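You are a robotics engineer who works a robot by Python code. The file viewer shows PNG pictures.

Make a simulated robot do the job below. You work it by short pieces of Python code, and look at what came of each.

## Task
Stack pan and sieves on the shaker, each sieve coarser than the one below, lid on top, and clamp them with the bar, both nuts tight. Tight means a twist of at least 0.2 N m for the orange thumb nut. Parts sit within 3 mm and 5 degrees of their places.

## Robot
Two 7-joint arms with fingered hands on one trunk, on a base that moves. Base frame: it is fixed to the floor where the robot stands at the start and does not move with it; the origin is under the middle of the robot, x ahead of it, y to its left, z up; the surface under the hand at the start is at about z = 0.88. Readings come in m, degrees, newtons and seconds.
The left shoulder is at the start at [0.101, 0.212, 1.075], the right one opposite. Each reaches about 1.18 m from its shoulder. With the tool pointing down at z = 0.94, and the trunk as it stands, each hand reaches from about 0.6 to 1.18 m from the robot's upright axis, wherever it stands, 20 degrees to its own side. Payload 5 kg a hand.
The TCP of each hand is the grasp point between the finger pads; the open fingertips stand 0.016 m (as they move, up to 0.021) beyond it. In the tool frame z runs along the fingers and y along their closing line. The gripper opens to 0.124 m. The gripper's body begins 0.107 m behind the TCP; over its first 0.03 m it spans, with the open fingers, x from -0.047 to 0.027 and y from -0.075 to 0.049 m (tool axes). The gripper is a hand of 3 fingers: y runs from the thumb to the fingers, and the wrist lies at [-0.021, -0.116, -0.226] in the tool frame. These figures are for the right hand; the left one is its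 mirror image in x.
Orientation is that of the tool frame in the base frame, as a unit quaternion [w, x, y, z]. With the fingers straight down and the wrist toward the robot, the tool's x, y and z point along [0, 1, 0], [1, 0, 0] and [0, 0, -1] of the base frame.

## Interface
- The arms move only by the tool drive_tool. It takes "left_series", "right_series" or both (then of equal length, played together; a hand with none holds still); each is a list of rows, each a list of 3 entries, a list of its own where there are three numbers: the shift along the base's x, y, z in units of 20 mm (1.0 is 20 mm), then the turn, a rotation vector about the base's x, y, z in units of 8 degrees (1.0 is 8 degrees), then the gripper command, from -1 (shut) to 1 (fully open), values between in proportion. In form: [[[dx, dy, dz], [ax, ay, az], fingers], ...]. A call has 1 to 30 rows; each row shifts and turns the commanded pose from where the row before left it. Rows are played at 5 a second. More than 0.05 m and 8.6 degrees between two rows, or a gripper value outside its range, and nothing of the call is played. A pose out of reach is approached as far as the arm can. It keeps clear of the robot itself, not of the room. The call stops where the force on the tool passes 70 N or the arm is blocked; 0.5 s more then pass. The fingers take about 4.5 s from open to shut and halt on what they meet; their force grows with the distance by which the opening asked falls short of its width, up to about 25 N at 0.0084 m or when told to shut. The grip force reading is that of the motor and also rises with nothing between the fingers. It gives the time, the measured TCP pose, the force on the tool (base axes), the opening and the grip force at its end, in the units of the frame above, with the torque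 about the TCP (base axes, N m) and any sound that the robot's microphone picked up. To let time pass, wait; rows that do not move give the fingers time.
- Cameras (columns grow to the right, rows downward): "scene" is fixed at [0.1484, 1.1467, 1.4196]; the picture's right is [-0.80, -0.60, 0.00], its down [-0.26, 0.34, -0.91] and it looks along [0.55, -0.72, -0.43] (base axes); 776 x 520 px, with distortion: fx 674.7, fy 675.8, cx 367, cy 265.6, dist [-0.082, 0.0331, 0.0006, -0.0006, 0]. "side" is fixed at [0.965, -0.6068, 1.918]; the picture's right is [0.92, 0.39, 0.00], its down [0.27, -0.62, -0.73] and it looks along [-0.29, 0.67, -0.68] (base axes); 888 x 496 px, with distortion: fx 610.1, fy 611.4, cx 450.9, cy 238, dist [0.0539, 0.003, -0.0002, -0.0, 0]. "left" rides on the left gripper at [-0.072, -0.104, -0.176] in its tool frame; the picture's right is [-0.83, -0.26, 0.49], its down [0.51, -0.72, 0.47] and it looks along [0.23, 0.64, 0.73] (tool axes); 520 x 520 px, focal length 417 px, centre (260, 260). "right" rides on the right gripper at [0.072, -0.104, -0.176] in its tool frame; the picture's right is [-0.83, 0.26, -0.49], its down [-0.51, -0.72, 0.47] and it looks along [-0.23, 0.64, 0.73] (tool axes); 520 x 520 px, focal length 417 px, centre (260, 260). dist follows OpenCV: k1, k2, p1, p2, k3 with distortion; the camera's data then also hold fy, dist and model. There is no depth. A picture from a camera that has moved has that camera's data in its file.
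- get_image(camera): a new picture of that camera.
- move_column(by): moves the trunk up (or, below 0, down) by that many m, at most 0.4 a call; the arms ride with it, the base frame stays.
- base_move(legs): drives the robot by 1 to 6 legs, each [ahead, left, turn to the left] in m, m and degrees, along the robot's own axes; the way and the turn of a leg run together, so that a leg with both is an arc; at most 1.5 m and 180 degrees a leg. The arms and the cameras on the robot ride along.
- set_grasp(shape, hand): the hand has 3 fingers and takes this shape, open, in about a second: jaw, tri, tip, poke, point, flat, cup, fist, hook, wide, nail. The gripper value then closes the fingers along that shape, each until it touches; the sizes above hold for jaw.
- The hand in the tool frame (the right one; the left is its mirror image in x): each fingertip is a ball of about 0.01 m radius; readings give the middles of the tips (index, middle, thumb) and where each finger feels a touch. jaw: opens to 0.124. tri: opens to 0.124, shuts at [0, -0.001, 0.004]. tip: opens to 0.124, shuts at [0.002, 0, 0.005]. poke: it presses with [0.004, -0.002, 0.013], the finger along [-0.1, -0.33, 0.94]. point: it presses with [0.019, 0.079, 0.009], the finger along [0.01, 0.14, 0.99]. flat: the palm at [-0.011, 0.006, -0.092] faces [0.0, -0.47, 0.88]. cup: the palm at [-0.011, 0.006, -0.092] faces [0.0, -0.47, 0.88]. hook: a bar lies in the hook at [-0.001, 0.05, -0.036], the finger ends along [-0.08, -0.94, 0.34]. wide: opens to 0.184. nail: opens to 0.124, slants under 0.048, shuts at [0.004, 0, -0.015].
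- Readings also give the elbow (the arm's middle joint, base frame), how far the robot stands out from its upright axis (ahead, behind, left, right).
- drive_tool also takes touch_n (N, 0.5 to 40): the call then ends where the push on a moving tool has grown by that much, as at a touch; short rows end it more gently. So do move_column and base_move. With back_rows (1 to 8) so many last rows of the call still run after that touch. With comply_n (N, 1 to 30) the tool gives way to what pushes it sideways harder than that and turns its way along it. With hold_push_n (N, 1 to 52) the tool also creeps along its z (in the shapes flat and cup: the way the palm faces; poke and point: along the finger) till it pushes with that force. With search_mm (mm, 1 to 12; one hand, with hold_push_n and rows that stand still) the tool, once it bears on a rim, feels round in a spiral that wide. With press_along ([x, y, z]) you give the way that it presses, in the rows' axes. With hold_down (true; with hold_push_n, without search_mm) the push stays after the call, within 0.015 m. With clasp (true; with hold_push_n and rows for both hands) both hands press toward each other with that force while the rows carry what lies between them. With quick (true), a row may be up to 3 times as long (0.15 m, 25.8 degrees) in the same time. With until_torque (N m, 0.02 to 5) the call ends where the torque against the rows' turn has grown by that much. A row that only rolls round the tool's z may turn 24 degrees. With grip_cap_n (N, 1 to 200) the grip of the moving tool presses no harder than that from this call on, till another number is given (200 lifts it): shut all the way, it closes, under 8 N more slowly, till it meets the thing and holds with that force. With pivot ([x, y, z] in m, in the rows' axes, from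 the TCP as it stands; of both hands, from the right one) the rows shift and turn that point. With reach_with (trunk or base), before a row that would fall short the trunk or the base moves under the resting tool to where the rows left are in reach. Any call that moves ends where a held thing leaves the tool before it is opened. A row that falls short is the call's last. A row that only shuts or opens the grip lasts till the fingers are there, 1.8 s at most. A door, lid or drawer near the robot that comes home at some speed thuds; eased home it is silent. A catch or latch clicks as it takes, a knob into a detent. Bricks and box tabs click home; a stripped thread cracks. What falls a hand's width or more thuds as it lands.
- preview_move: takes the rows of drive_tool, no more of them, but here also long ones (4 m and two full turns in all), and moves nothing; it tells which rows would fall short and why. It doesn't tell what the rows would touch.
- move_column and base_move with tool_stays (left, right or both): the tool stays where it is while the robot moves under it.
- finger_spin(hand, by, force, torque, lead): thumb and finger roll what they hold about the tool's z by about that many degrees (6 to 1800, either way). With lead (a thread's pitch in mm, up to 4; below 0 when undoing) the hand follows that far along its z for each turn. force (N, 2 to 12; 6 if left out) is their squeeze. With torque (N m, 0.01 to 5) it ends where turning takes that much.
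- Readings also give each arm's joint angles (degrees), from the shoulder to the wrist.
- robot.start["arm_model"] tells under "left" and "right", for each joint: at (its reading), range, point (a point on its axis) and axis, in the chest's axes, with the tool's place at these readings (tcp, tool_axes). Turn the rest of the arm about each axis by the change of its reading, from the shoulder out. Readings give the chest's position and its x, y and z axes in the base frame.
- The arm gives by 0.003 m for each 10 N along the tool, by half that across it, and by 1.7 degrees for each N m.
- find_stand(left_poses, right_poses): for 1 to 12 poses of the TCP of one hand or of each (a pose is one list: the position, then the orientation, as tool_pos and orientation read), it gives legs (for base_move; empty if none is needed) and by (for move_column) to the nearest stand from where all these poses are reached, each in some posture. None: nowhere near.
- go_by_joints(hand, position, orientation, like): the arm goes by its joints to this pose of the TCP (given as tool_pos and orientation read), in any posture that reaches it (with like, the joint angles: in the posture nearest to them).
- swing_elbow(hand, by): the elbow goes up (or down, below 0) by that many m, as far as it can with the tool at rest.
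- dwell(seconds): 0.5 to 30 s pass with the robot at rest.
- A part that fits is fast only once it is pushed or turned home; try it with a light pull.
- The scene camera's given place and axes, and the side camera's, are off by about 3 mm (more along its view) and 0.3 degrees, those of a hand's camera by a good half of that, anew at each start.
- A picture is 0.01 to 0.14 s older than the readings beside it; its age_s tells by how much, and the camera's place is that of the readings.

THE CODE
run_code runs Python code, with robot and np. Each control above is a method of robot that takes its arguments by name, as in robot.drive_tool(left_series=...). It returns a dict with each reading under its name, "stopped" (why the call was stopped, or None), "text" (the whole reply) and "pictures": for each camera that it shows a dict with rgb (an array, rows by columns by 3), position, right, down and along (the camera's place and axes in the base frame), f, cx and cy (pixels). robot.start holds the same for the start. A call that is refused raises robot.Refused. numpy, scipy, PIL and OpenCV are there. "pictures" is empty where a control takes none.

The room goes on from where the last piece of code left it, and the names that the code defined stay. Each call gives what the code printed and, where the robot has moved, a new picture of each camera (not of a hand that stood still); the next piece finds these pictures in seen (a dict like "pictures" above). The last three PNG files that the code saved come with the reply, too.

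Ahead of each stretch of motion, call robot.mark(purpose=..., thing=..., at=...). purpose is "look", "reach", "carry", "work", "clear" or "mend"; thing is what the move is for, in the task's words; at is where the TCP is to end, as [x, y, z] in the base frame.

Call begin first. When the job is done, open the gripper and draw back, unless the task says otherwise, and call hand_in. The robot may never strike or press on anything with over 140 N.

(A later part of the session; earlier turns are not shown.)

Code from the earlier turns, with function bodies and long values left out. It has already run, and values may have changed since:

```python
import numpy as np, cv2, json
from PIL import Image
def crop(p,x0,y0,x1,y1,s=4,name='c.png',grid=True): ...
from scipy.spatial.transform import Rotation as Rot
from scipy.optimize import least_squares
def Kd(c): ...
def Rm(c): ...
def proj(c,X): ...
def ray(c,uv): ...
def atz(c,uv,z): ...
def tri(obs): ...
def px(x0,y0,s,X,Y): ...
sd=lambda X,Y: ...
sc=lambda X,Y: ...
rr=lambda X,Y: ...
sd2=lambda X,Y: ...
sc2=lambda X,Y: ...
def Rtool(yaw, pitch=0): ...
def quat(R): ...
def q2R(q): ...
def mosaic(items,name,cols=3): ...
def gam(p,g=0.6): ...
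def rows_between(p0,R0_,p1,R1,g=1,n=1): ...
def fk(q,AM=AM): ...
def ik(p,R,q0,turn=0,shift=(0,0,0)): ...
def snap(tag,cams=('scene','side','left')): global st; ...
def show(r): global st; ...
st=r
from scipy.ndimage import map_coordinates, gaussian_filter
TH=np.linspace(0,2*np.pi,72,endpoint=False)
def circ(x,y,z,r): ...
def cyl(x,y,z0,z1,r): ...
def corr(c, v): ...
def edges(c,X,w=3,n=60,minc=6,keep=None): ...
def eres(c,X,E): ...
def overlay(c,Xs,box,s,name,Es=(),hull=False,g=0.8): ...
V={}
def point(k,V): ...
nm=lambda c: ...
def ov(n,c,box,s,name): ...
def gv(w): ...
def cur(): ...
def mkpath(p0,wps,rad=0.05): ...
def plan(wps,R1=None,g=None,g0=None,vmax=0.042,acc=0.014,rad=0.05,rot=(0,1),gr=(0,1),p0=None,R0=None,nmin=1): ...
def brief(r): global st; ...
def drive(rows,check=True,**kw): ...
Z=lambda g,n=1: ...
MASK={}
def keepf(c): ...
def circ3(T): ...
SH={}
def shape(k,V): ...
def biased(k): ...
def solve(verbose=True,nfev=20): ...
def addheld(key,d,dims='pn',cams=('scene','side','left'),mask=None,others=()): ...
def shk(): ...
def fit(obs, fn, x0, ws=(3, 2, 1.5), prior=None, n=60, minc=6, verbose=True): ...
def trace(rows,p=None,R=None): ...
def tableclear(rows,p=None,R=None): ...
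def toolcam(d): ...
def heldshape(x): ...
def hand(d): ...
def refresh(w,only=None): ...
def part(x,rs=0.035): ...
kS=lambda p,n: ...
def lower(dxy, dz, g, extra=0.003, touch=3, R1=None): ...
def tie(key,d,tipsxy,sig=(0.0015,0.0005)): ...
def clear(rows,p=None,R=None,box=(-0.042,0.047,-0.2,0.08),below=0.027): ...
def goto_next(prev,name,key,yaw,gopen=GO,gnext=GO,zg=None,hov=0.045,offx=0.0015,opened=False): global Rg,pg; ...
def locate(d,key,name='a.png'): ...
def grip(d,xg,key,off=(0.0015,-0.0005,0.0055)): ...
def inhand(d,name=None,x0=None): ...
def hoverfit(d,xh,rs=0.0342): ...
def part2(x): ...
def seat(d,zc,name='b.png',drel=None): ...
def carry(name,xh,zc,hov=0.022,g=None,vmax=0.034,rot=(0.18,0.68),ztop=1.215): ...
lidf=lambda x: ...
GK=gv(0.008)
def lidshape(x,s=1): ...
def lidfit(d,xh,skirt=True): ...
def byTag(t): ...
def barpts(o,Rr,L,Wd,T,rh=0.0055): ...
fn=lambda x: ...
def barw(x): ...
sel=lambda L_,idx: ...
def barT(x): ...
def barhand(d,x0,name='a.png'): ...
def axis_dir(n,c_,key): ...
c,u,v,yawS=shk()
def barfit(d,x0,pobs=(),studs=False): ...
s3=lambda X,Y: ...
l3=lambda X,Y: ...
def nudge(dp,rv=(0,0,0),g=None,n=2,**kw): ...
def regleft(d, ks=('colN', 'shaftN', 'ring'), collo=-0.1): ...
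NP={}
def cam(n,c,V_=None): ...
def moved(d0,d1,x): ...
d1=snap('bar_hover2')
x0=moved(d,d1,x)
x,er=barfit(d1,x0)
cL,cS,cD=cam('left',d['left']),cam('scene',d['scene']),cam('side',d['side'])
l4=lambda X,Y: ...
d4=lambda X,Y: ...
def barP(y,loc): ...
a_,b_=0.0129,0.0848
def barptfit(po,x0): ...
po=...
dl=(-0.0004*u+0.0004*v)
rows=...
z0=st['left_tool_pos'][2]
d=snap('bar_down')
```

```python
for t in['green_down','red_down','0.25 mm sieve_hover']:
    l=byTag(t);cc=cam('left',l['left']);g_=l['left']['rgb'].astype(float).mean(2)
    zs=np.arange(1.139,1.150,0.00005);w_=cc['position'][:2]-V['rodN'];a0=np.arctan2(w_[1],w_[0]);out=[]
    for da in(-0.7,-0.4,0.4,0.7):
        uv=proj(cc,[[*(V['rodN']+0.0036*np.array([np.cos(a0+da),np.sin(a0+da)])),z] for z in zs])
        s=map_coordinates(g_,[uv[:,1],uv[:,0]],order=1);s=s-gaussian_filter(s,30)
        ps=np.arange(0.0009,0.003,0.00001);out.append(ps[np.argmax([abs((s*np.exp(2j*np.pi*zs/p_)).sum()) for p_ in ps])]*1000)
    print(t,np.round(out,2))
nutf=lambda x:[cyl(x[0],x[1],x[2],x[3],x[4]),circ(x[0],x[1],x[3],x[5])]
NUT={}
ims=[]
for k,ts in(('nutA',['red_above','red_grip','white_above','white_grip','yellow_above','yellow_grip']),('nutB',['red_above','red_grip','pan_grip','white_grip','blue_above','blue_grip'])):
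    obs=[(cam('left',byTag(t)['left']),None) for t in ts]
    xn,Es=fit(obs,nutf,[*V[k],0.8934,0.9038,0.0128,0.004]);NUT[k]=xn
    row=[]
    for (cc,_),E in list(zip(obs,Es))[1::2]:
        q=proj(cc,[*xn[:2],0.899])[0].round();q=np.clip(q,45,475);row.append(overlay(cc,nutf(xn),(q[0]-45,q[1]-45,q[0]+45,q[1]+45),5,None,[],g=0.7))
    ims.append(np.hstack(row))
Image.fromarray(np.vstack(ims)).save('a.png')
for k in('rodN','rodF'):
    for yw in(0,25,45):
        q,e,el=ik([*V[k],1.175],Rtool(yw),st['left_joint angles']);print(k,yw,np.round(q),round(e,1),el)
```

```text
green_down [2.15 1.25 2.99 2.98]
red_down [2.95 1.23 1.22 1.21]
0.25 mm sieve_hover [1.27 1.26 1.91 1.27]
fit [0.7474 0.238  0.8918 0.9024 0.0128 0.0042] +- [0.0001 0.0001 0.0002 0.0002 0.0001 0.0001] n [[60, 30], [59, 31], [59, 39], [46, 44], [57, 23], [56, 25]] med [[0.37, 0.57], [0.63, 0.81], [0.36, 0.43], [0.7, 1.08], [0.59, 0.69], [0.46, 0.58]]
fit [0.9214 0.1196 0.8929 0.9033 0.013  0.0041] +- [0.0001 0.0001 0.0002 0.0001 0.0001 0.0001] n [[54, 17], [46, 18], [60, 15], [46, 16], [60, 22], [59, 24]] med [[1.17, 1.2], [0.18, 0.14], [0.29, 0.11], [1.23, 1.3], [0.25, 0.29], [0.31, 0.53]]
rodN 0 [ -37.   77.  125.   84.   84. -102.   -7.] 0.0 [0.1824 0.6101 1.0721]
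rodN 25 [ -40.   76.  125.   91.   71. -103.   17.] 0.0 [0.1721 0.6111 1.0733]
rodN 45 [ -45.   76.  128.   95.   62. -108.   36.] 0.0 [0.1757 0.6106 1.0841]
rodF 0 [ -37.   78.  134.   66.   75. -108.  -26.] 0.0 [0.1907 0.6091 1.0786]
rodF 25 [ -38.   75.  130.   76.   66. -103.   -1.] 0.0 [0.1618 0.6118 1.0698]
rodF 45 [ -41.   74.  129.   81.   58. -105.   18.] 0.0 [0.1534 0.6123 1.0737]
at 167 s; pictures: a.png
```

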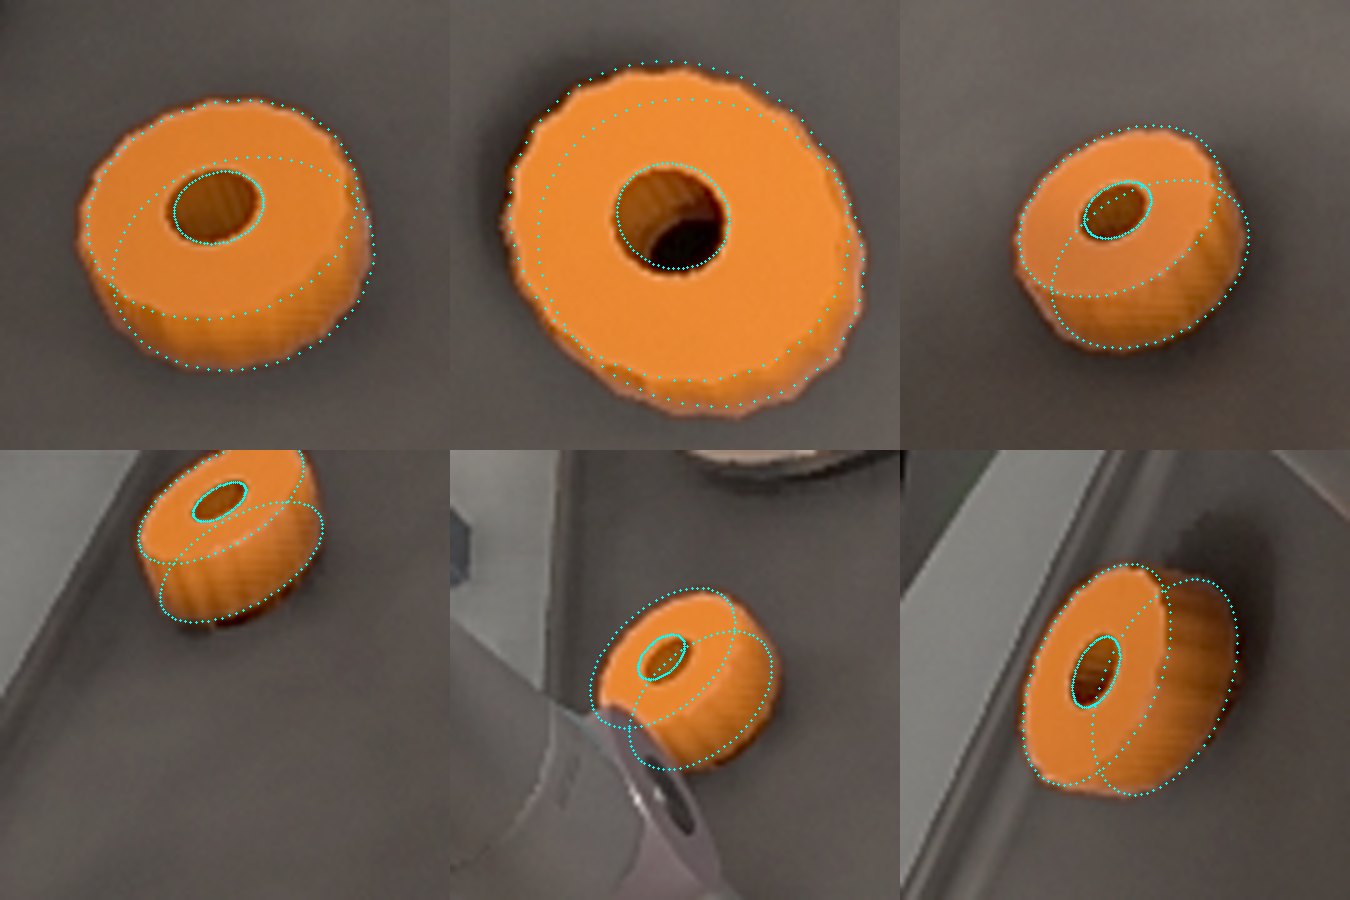

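```python
p,R=cur();top=np.r_[p[:2],1.205]
robot.mark(purpose='clear',thing='bar',at=top.tolist())
drive(Z(gv(0.046))+plan([top],Rtool(yawS),g=gv(0.07),g0=gv(0.046),acc=0.012),check=False);dBar=snap('bar_released')
Rg=Rtool(5);pg=np.r_[NUT['nutA'][:2],0.9035]-Rg@np.array([-0.002,0,0])
robot.mark(purpose='reach',thing='first thumb nut',at=pg.tolist())
brief(robot.set_grasp(shape='tip',hand='left'));snap('tip_open')
GN=gv(0.046)
p,R=cur();dirv=pg-p;dirv[2]=0;dirv/=np.linalg.norm(dirv)
rows=plan([p+0.2*dirv+[0,0,0.005],pg+[0,0,0.10],pg+[0,0,0.03]],Rg,g=GN,g0=gv(0.09),rad=[0.08,0.06],rot=(0.25,0.85),gr=(0,0.4),vmax=0.042)
print(len(rows),clear(rows,below=0.018));assert clear(rows,below=0.018)>0.012
drive(rows);d=snap('nutA_above')
crop(gam(d['left'],0.7),180,220,380,460,4,'a.png');crop(dBar['left'],130,290,460,500,3,'b.png');crop(d['scene'],220,200,340,350,7,'c.png')
```

```text
t 169.8 p [0.5542, 0.7358, 1.2048] yaw 25.0 z [-0.002  0.001 -1.   ] F [0.0, 0.5, 0.5] T [-0.01, 0.0, 0.01] w 0.0667 f 0.0 stopped None
  tips [[-0.0081, 0.0445, 0.0047], [0.015, 0.0442, 0.0054], [0.0004, -0.0459, 0.0033]] q [-21.2, 80.4, 119.1, 81.8, 61.0, -111.3, 4.7] el [0.2114, 0.6064, 1.0637]
  > left joints allow a turn about the tool's z of: [40.0, -40.0]
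t 170.7 p [0.5543, 0.7357, 1.2047] yaw 25.0 z [-0.001  0.003 -1.   ] F [-0.5, 0.8, -0.2] T [-0.05, -0.01, 0.01] w 0.1091 f 0.1 stopped None
  tips [[0.0001, 0.0712, 0.0033], [0.0125, -0.0044, -0.0559], [0.0, -0.0713, 0.0018]] q [-21.3, 80.4, 119.1, 81.8, 60.9, -111.2, 4.7] el [0.2114, 0.6064, 1.0637]
19 0.02974603860819136
t 176.0 p [0.7486, 0.2415, 0.9333] yaw 4.9 z [-0.001 -0.004 -1.   ] F [0.2, 0.0, 0.4] T [0.01, -0.02, 0.0] w 0.047 f 0.1 stopped None
  tips [[-0.0013, 0.0319, 0.0049], [0.0125, -0.0042, -0.0567], [0.0001, -0.0337, 0.0036]] q [-41.6, 94.3, 88.9, 120.2, 65.6, -77.7, 57.2] el [0.3309, 0.5694, 1.0907]
  > left joints allow a turn about the tool's z of: [210.0, -120.0]
at 176 s; pictures: scene, left, side, a.png, b.png, c.png
```

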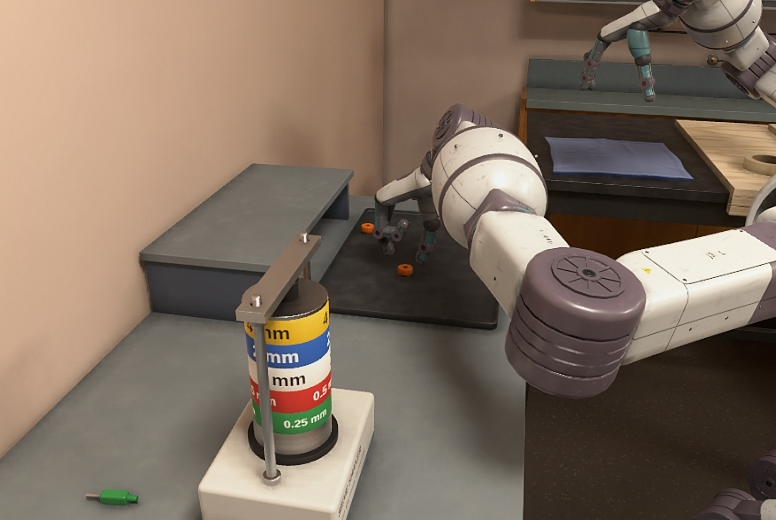

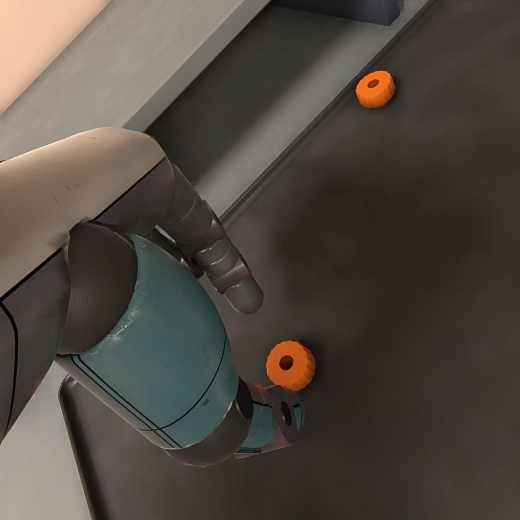

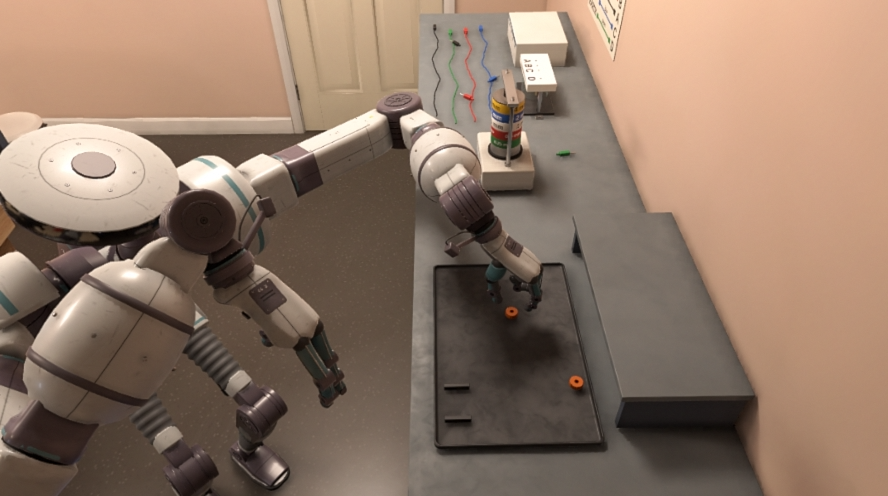

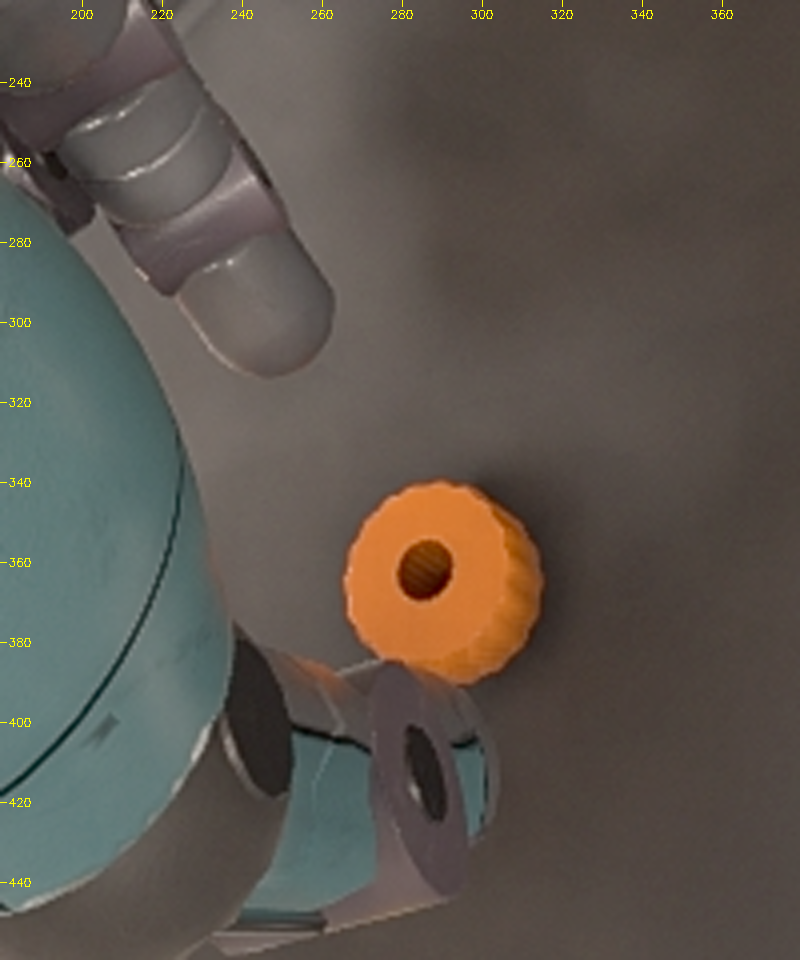

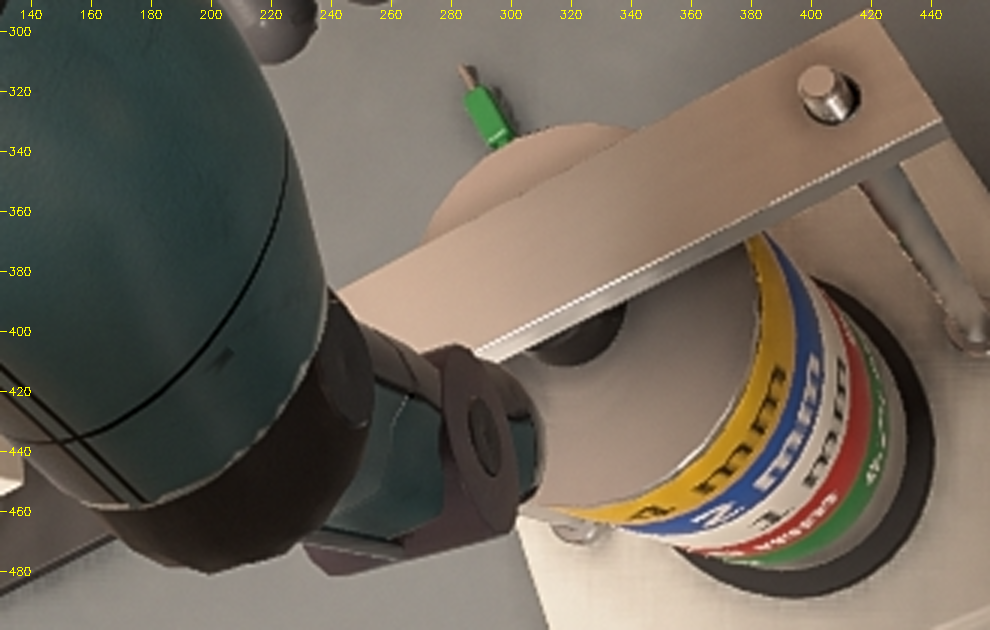

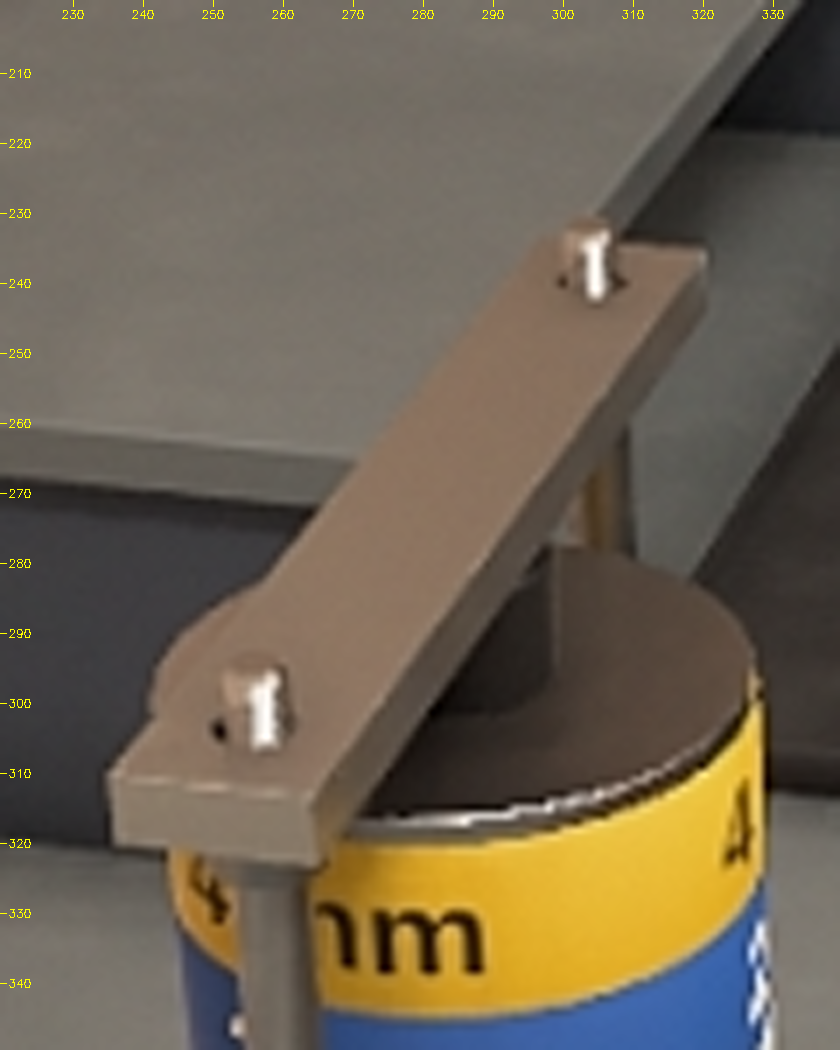

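```python
def sphere(o,r,cc):
    w=o-cc['position'];w/=np.linalg.norm(w);a=np.cross(w,[0,0,1]);a/=np.linalg.norm(a);b=np.cross(w,a)
    return o+r*(np.outer(np.cos(TH),a)+np.outer(np.sin(TH),b))
res=[]
for t in['nutA_above','tip_open','barc_above','knob_above','yellow_above','blue_above','red_above','pan_above','floor2','start','bar_released','pan_released','1 mm sieve_released','4 mm sieve_released']:
    l=byTag(t);cc=toolcam(l);o=l['tips'][0]
    x_,Es=fit([(cc,lambda p,n:n@np.array([0.55,0.83])>-0.1)],lambda x:[sphere(o+x[0]*cc['right']+x[1]*cc['down'],x[2],cc)],[0,0,0.009],ws=(3,2,1.5),verbose=False,minc=4)
    res.append(x_);print(t,x_*1000)
print(np.median(res,0)*1000)
def nutloc(d,k):
    cL=cam('left',d['left']);MASK[id(d['left'])]=[[(230,378),(300,380),(310,460),(230,460)]]
    f_=lambda x:nutf([x[0],x[1],x[2]-0.0105,x[2],0.0129,0.0042])
    xg,Es=fit([(cL,keepf(d['left']))],f_,[*NUT[k][:2],0.9032],ws=(5,3,2),prior=[.005,.005,.0004])
    overlay(cL,f_(xg),(230,310,350,430),6,'a.png',Es[0]);hp,hR=hand(d);print('nut top in hand frame',hR.T@(xg-hp));return xg
xg=nutloc(d,'nutA')
```

```text
nutA_above [-0.2766 -0.531   9.0325]
tip_open [-0.241 -0.822  9.376]
barc_above [ 0.2515 -0.8203  9.3495]
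knob_above [0.0042 0.3303 8.9522]
yellow_above [ 0.2194 -1.0213  9.5577]
blue_above [-0.5998 -0.4509  8.9887]
red_above [-0.2607 -0.722   9.5517]
pan_above [1.225  0.5336 9.6437]
floor2 [0.3983 0.2558 9.406 ]
start [-0.132   0.2326  9.1164]
bar_released [ 0.309  -0.0728  9.2926]
pan_released [-0.3126  0.0684  9.2941]
1 mm sieve_released [-0.8005 -0.4387  9.5449]
4 mm sieve_released [ 0.1027 -0.4039  9.4289]
[-0.0639 -0.4213  9.3628]
fit [0.7474 0.2377 0.9031] +- [0.0002 0.0002 0.0004] n [[47, 29]] med [[0.31, 0.16]]
nut top in hand frame [-0.0018 -0.0011  0.0295]
at 176 s; pictures: a.png
```

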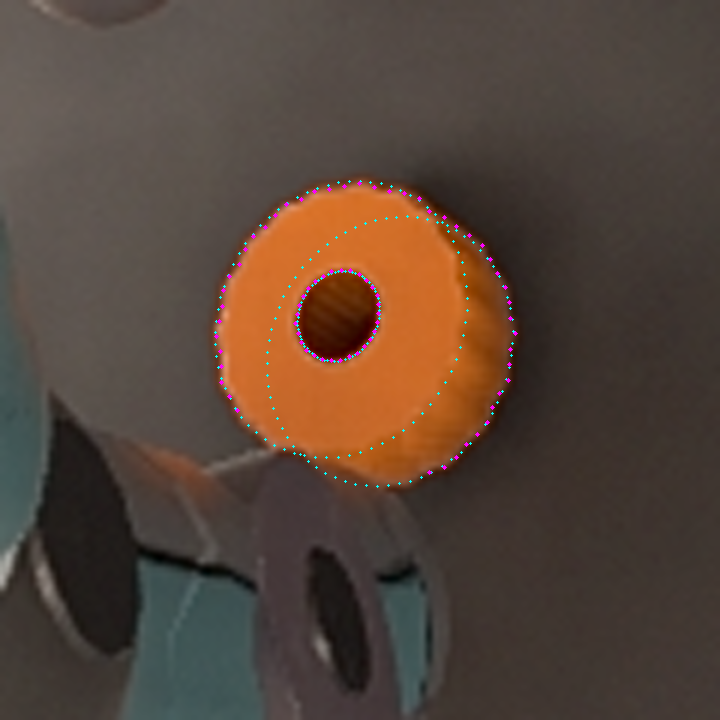

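```python
hp,hR=hand(d);p,R=cur()
tg=p+(np.array(xg)-Rg@np.array([-0.0012,-0.0005,-0.0006])-hp);print(tg-p)
drive(plan([tg],Rg,g=GN,acc=0.006),check=False);d=snap('nutA_at');xg=nutloc(d,'nutA')
hp,hR=hand(d);e=hR.T@(xg-hp)
def nutT(x,s=-1):
    Rr=Rot.from_rotvec([x[3],x[4],0]).as_matrix();o=np.array(x[:3])
    return [cyl(0,0,0,-s*0.0105,0.0128)@Rr.T+o,circ(0,0,0,0.0042)@Rr.T+o,circ(0,0,0,0.0127)@Rr.T+o]
def nuthand(d,x0,name='b.png'):
    kp=lambda p,n:p[1]<356
    x,Es=fit([(toolcam(d),kp)],nutT,x0,ws=(4,2,1.5),prior=[.003,.002,.0007,.05,.1])
    overlay(toolcam(d),nutT(x),(210,280,320,400),7,name,Es[0]);print('  tilt',np.degrees(x[3:]));return x
if abs(e[0]+0.001)<0.0016 and abs(e[1])<0.003 and abs(e[2]+0.0008)<0.0016:
    drive(Z(GK,2),check=False,grip_cap_n=10);d=snap('nutA_grip');xh=nuthand(d,[*e,0,0])
```

```text
[-0.0005 -0.0007 -0.0301]
t 177.3 p [0.7478, 0.2398, 0.9035] yaw 4.9 z [-0.001 -0.004 -1.   ] F [0.1, 1.0, -0.7] T [-0.01, 0.02, -0.02] w 0.047 f 0.0 stopped None
  tips [[-0.0013, 0.0319, 0.0049], [0.0125, -0.0042, -0.0567], [0.0001, -0.0337, 0.0036]] q [-42.8, 93.9, 86.5, 120.9, 63.2, -74.9, 58.8] el [0.3297, 0.5708, 1.0844]
  > left joints allow a turn about the tool's z of: [220.0, -120.0]
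fit [0.7485 0.2374 0.9031] +- [0.0002 0.0002 0.0004] n [[60, 32]] med [[0.48, 0.16]]
nut top in hand frame [-0.0012 -0.0008  0.001 ]
at 177 s; pictures: scene, left, side, a.png
```

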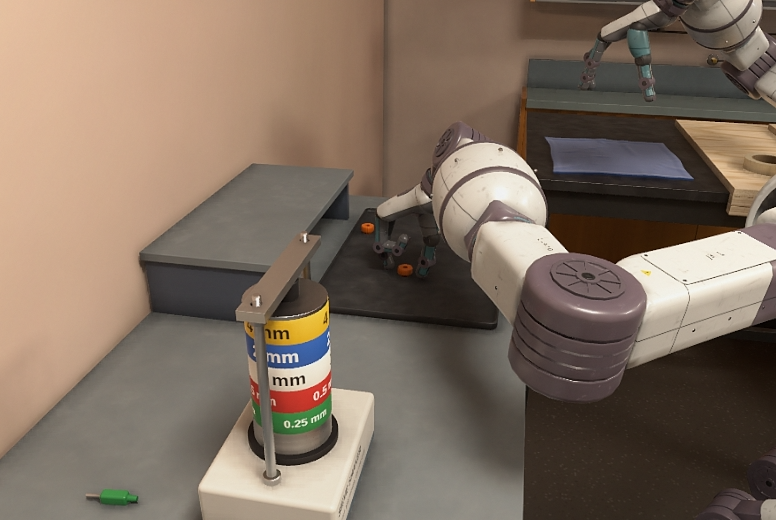

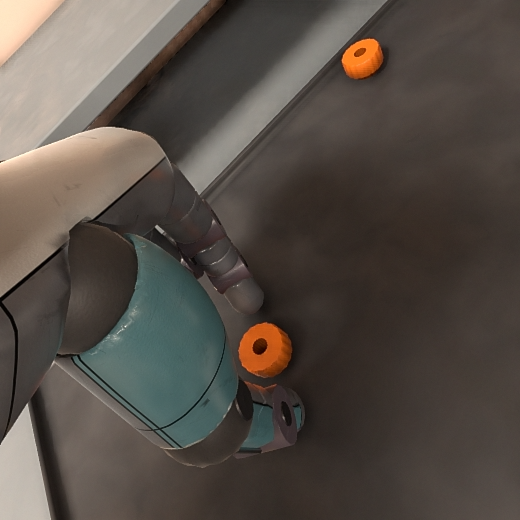

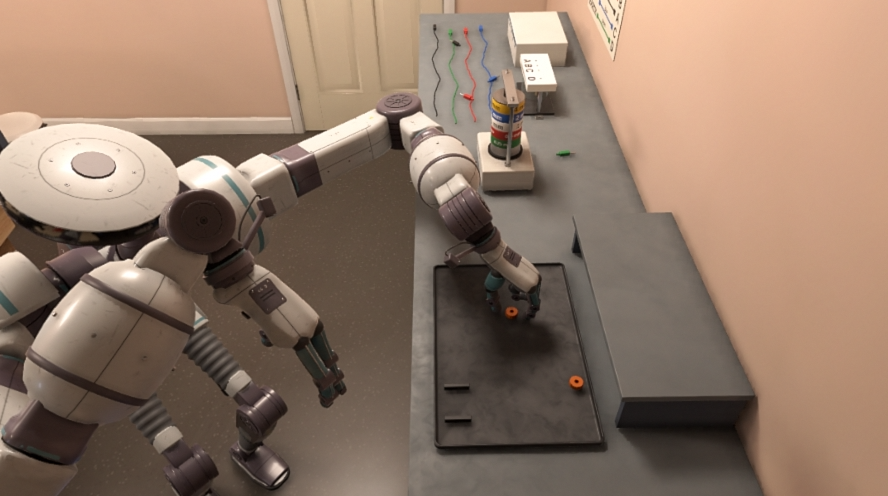

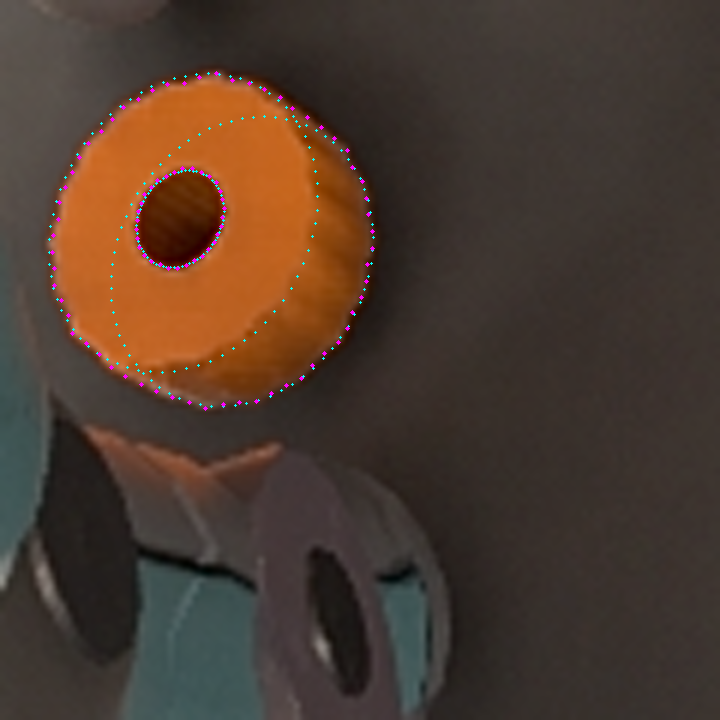

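```python
drive([[[0,0,-0.05],[0,0,0],gv(0.04)]]+Z(GK,2),check=False,grip_cap_n=10);d=snap('nutA_grip');xh=nuthand(d,[-0.001,-0.0005,-0.0005,0,0])
```

```text
t 179.2 p [0.7477, 0.24, 0.903] yaw 4.9 z [-0.006  0.005 -1.   ] F [-0.8, -1.4, -1.4] T [-0.04, -0.01, 0.03] w 0.0238 f 10.2 stopped None
  tips [[-0.0019, 0.0193, 0.005], [0.0128, -0.0053, -0.0668], [-0.0003, -0.0206, 0.003]] q [-42.8, 94.1, 86.4, 120.8, 63.2, -75.4, 58.7] el [0.3281, 0.5684, 1.0833]
  > left_mean force: [-0.09, -0.02, 0.08]
  > left_touch: [[-0.0019, 0.0126, 0.0046], -, [0.0001, -0.012, 0.0035]]
  > left joints allow a turn about the tool's z of: [220.0, -120.0]
fit [-0.0009  0.0003 -0.0005  0.0411  0.0061] +- [0.0003 0.0004 0.0006 0.0186 0.0197] n [[35, 31, 37]] med [[0.37, 0.22, 0.27]]
  tilt [2.3533 0.3515]
at 179 s; pictures: scene, left, side, b.png
```

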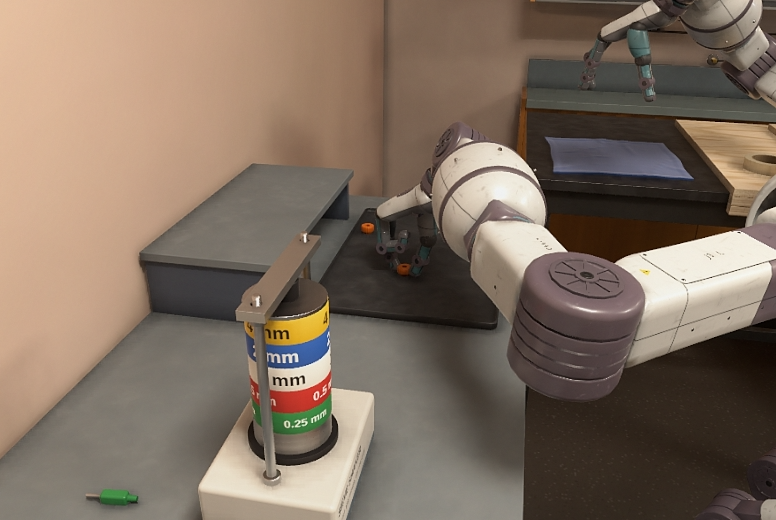

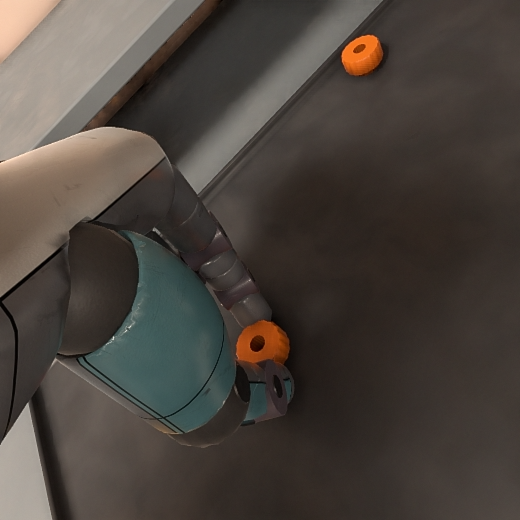

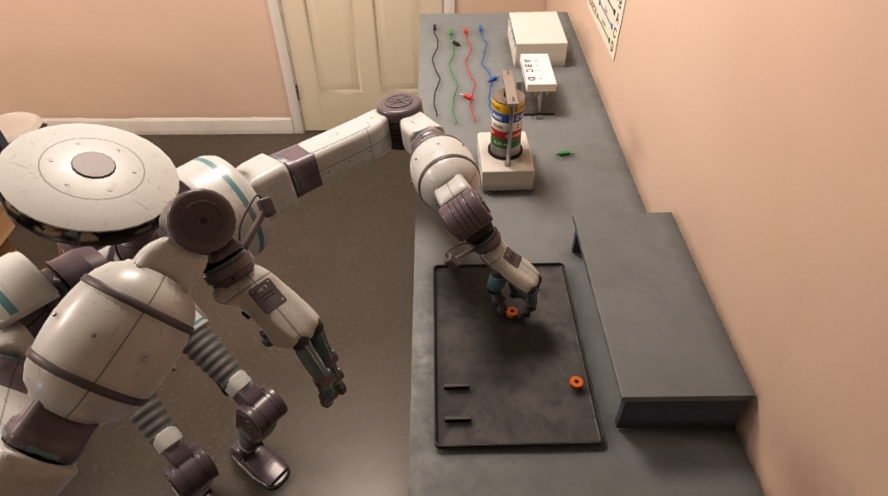

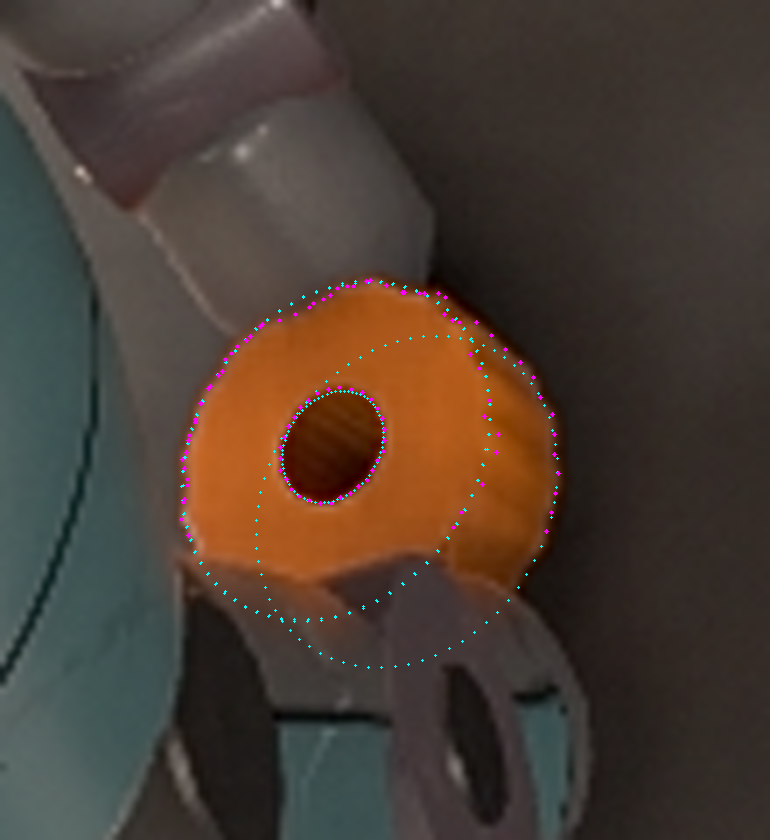

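```python
def carrynut(name,key,xh,yaw,rot=(0.15,0.75),hov=0.008,lift=0.1):
    p,R=cur();RS=Rtool(yaw)
    tgt=np.r_[V[key],V['rodz'][2]+0.0165]-RS@xh[:3]+[0.0005,0.0,0.001];top=np.r_[tgt[:2],1.21]
    dirv=p-top;dirv[2]=0;dirv/=np.linalg.norm(dirv)
    vm=0.034
    while True:
        rows=plan([p+[0,0,lift],top+(0.3 if key=='rodF' else 0.17)*dirv,top,tgt+[0,0,hov]],RS,g=GK,rad=[0.05,0.08,0.035],rot=rot,vmax=vm,acc=0.009)
        if len(rows)<=30: break
        vm+=0.001
    print(len(rows),clear(rows,below=0.017));assert clear(rows,below=0.017)>0.005
    robot.mark(purpose='carry',thing=name,at=tgt.tolist())
    r=drive(rows);return snap(name+'_hover')
d=carrynut('first thumb nut','rodF',xh,27);xh=nuthand(d,xh,'a.png')
def nutW(x):
    Rr=Rot.from_rotvec([x[3],x[4],0]).as_matrix();o=np.array(x[:3])
    return nutT(x,1)+[cyl(0,0,-0.0105,-0.0165,0.007)@Rr.T+o]
hp,hR=hand(d);x0=np.r_[hp+hR@xh[:3],0,0];print(x0,V['rodF'])
overlay(cam('scene',d['scene']),nutW(x0)+[shape('studF',V)],(215,240,295,325),12,'b.png')
overlay(cam('left',d['left']),nutW(x0)+[shape('studF',V),shape('studN',V)],(210,170,520,450),3.5,'c.png');
```

```text
27 0.007452216902433362
t 185.2 p [0.5229, 0.8016, 1.1816] yaw 27.1 z [ 0.007  0.    -1.   ] F [0.3, 0.6, 0.8] T [-0.01, 0.0, 0.01] w 0.0227 f 9.9 stopped None
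  tips [[-0.0026, 0.0212, 0.0053], [0.013, -0.0017, -0.071], [-0.0015, -0.0205, 0.0027]] q [-21.1, 77.8, 120.5, 76.3, 57.9, -108.5, -1.8] el [0.1931, 0.6075, 1.0533]
  > left_touch: [[-0.0016, 0.0149, 0.0048], -, [0.0, -0.0108, 0.0035]]
  > left joints allow a turn about the tool's z of: [40.0, -60.0]
fit [-0.0014  0.001  -0.0004  0.0599 -0.0105] +- [0.0002 0.0004 0.0006 0.0183 0.0169] n [[36, 31, 39]] med [[0.31, 0.24, 0.23]]
  tilt [ 3.4297 -0.6025]
[0.5246 0.8011 1.1828 0.     0.    ] [0.5232 0.8015]
at 185 s; pictures: scene, left, side, a.png, b.png, c.png
```

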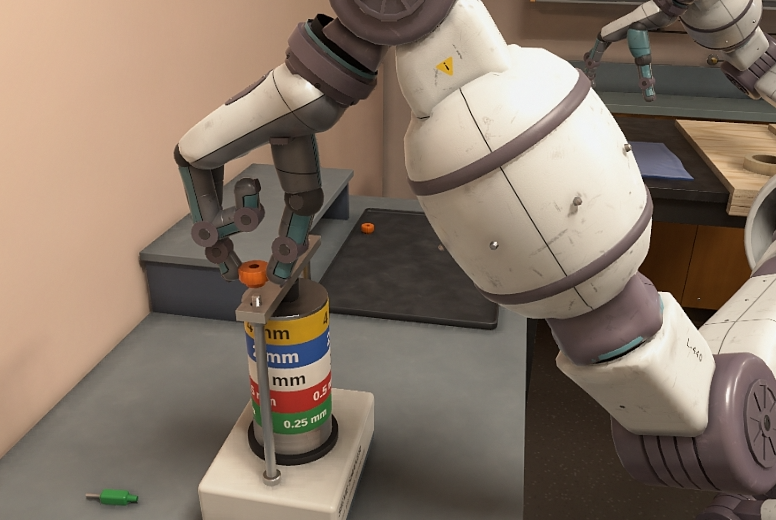

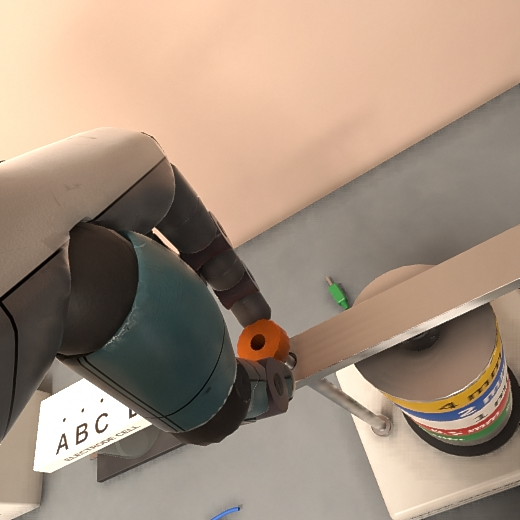

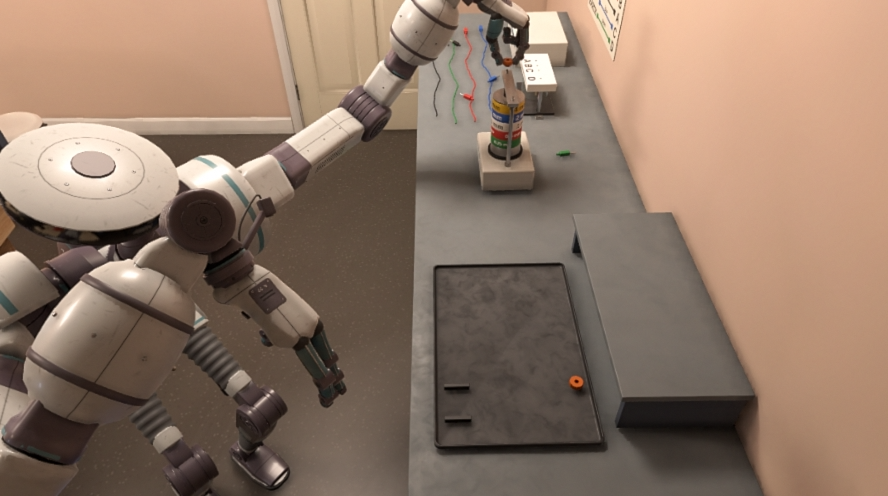

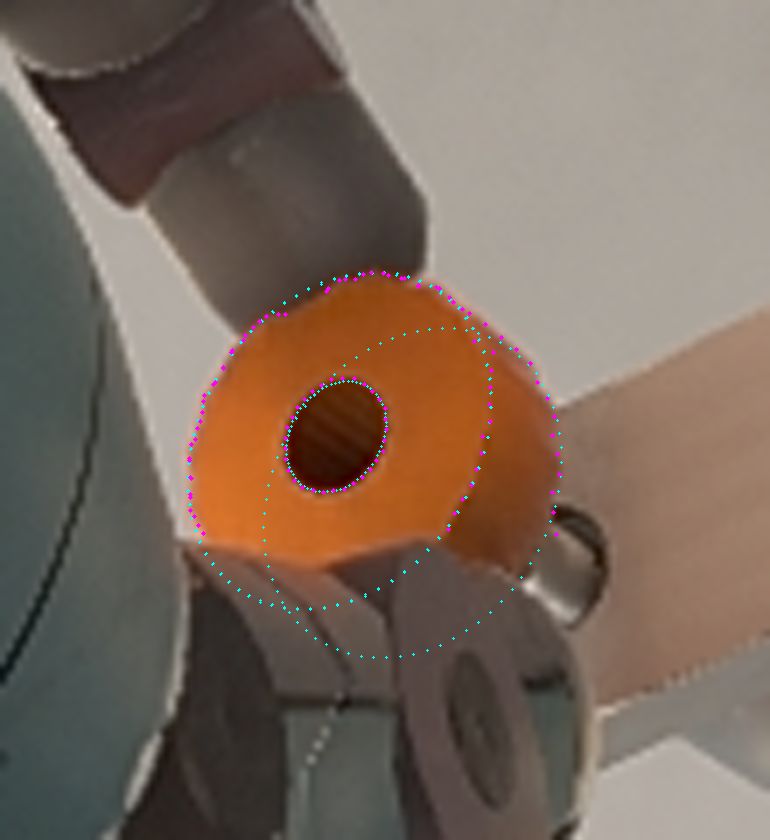

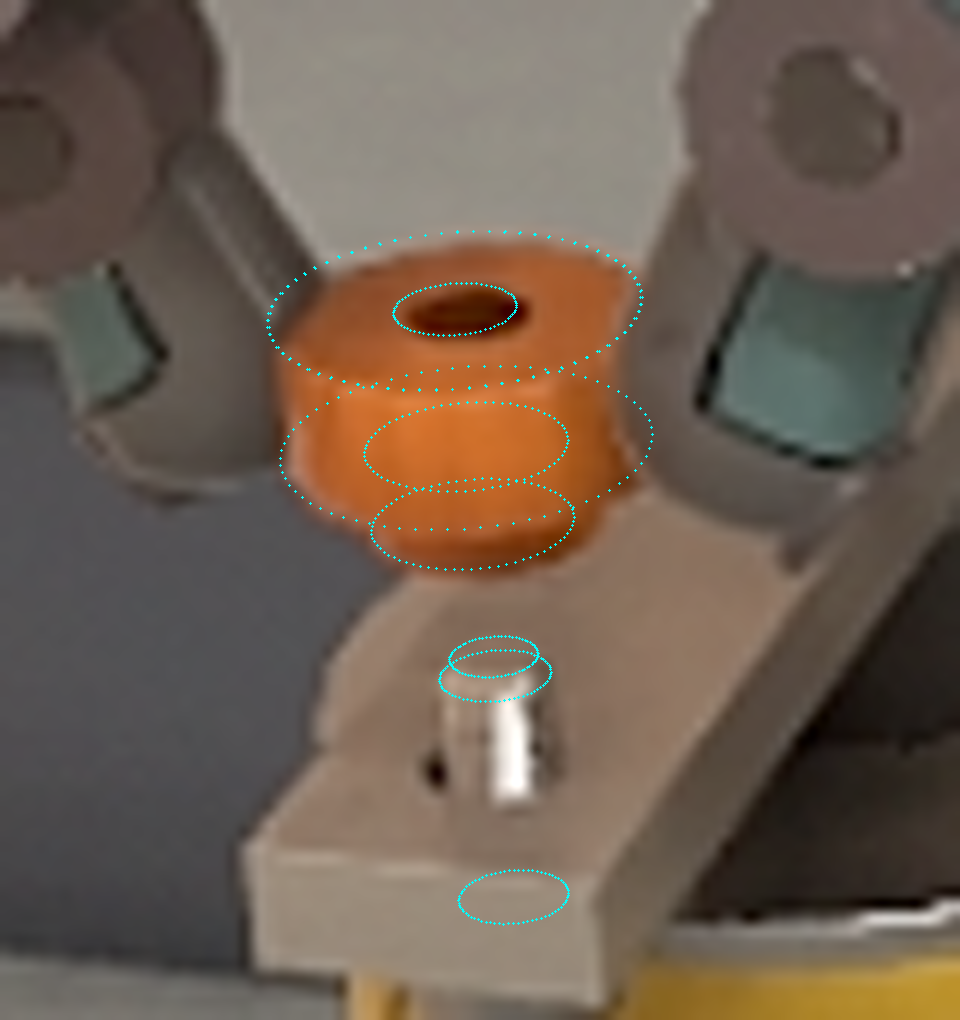

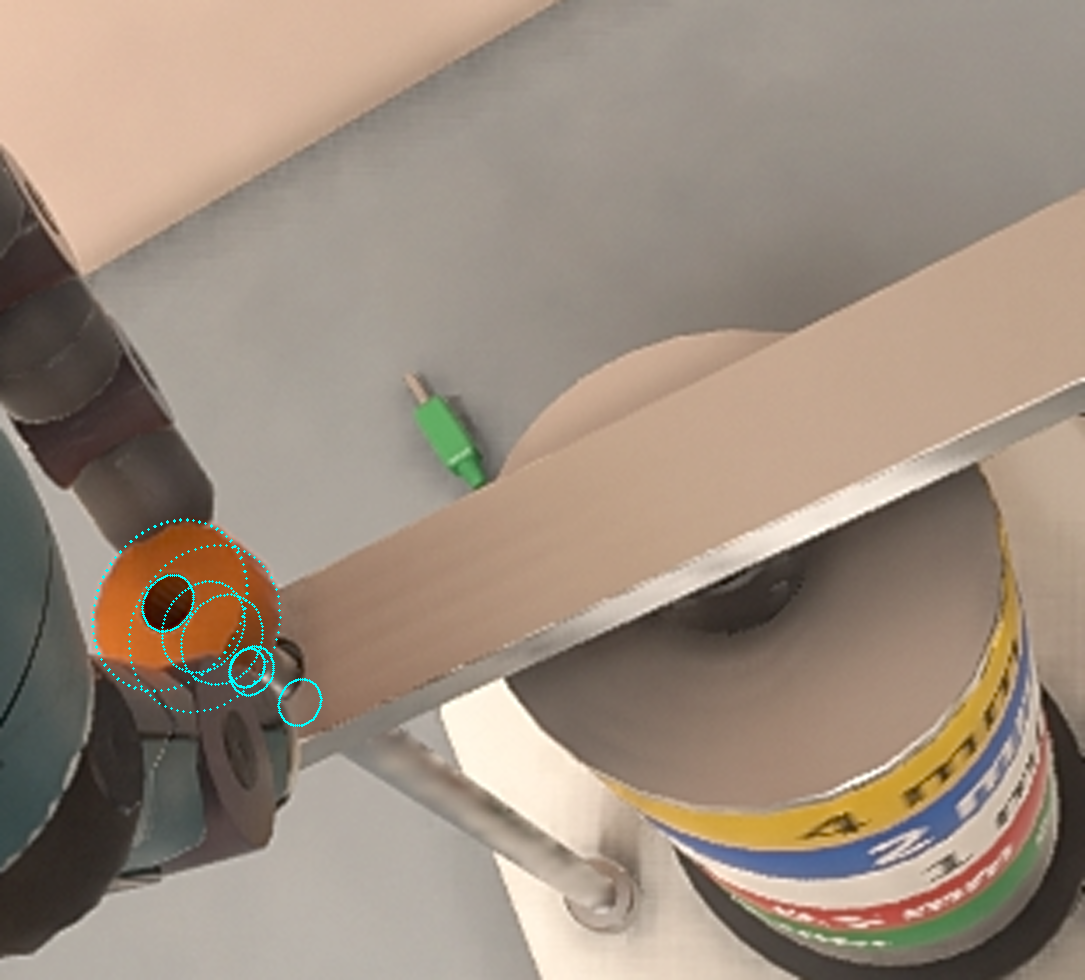

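```python
# bar as seated, for registering hand-camera pictures
cS=cam('scene',byTag('nutA_above')['scene']);s5=lambda X,Y:np.array(px(220,200,7,X,Y))
regleft(dBar,ks=('shaftN','ring'));cL=cam('left',dBar['left']);l5=lambda X,Y:np.array(px(130,290,3,X,Y))
yb=barptfit([(cS,(a_,b_,0),s5(108,771)),(cS,(-a_,b_,0),s5(317,792)),(cS,(a_,b_,-1),s5(114,842)),(cS,(-a_,b_,-1),s5(321,866)),(cS,(-a_,-b_,0),s5(707,249)),(cS,(a_,-b_,0),s5(542,236)),(cL,(a_,-b_,0),l5(871,9)),(cL,(-a_,-b_,0),l5(939,119))],[*c,1.147,np.radians(yawS),0,0])
SH['bartop']=lambda W:np.array([barP(yb,(sa*a_,sb*b_,0)) for sa in(1,-1) for sb in(1,-1)])
def regleft2(d,rod):
    L_=d['left'];a=axis_dir('left',L_,'rod'+rod);y=np.zeros(6);NP.pop(id(L_),None)
    q=proj(cam('left',L_),[*V['rod'+rod],1.09])[0]
    K={'shaft'+rod:lambda p,n:abs(n@a)<0.15 and (p-q)@a>0,'ring':lambda p,n:n@np.array([0.6,0.8])>0.5,'bartop':lambda p,n:p[0]>305 or p[0]<60}
    ks=list(K)
    for w in(3,1.5):
        cc=corr(L_,V['c_left']+y);Es=[edges(cc,shape(k,V),w=w,n=100,keep=K[k]) for k in ks]
        def f(y):
            cc=corr(L_,V['c_left']+y);e=np.concatenate([eres(cc,shape(k,V),E) for k,E in zip(ks,Es) if len(E)])/0.4
            return np.r_[np.sign(e)*np.sqrt(np.log1p(e*e))*0.5,y/np.array([.0005,.0005,.0005,.001,.001,.001])]
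        y=least_squares(f,y,x_scale='jac').x
    NP[id(L_)]=y;print('  cam fix',y,[len(E) for E in Es]);return Es
def nutW(x):
    Rr=Rot.from_rotvec([x[3],x[4],0]).as_matrix();o=np.array(x[:3])
    return nutT(x,1)+[cyl(0,0,-0.0105,-NH[0],NH[1])@Rr.T+o]
NH=[0.0165,0.008]
def nutfit(d,xh,rod,boss=True,verbose=True):
    Er=regleft2(d,rod);hp,hR=hand(d);rv=hR@np.r_[xh[3:5],0];x=np.r_[hp+hR@xh[:3],rv[:2]];x0=x.copy()
    cL,cS,cD=cam('left',d['left']),cam('scene',d['scene']),cam('side',d['side'])
    obs=[(cL,0,lambda p,n:p[1]<356),(cL,1,None),(cL,2,lambda p,n:p[1]<356),(cS,0,lambda p,n:n[0]<0.7),(cS,1,None),(cS,2,lambda p,n:abs(n[0])<0.7)]+([(cS,3,lambda p,n:n[1]>0.3)] if boss else [])
    for w in(3,2,1.5):
        Xs=nutW(x);Es=[edges(cc,Xs[i],w=w,keep=k,minc=4) for cc,i,k in obs]
        def f(y):
            Xs=nutW(y);e=np.concatenate([eres(cc,Xs[i],E) for (cc,i,k),E in zip(obs,Es) if len(E)])/0.4
            return np.r_[np.sign(e)*np.sqrt(np.log1p(e*e))*0.5,(y-x0)/np.array([.003,.003,.003,.1,.1])]
        x=least_squares(f,x,x_scale='jac').x
    bot=x[:3]+Rot.from_rotvec([x[3],x[4],0]).apply([0,0,-NH[0]]);e=bot-np.r_[V['rod'+rod],V['rodz'][2]];t=np.degrees(np.r_[x[3:5],0])
    print('nut top',x[:3],'bottom - stud top: u %.4f v %.4f z %.4f'%(e@u,e@v,e[2]),'tilt about u %.1f v %.1f'%(t@u,t@v))
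    q=proj(cS,x[:3])[0].round()
    a=overlay(cL,nutW(x)[:2],(210,280,390,460),4,None,Es[:3]+Er);b=overlay(cS,nutW(x),(q[0]-30,q[1]-15,q[0]+30,q[1]+45),12,None,Es[3:])
    Image.fromarray(np.hstack([a,b])).save('a.png');return x,e,t
x,e,t=nutfit(d,xh,'F')
```

```text
cam fix [-0.0009  0.0002  0.0004  0.0001 -0.0013  0.0004]
[0.5533 0.7378 1.1477] [24.8004  0.1327  0.4911] 0.009665668432519993 [ 0.1  0.1 -0.5  0.1  0.3  0.1 -0.1 -0.3 -0.1 -0.1 -0.1  0.  -0.8 -0.1  0.9  0.2  0.3]
rodF hole bottom - stud top: u 0.0005 v -0.0005 z -0.0183
rodN hole bottom - stud top: u -0.0004 v -0.0004 z -0.0186
  cam fix [ 0.0001  0.0009  0.0001 -0.0006 -0.0004  0.001 ] [58, 23, 61]
nut top [0.5237 0.8011 1.1825] bottom - stud top: u -0.0006 v -0.0006 z 0.0095 tilt about u -0.2 v 3.2
at 185 s; pictures: a.png
```

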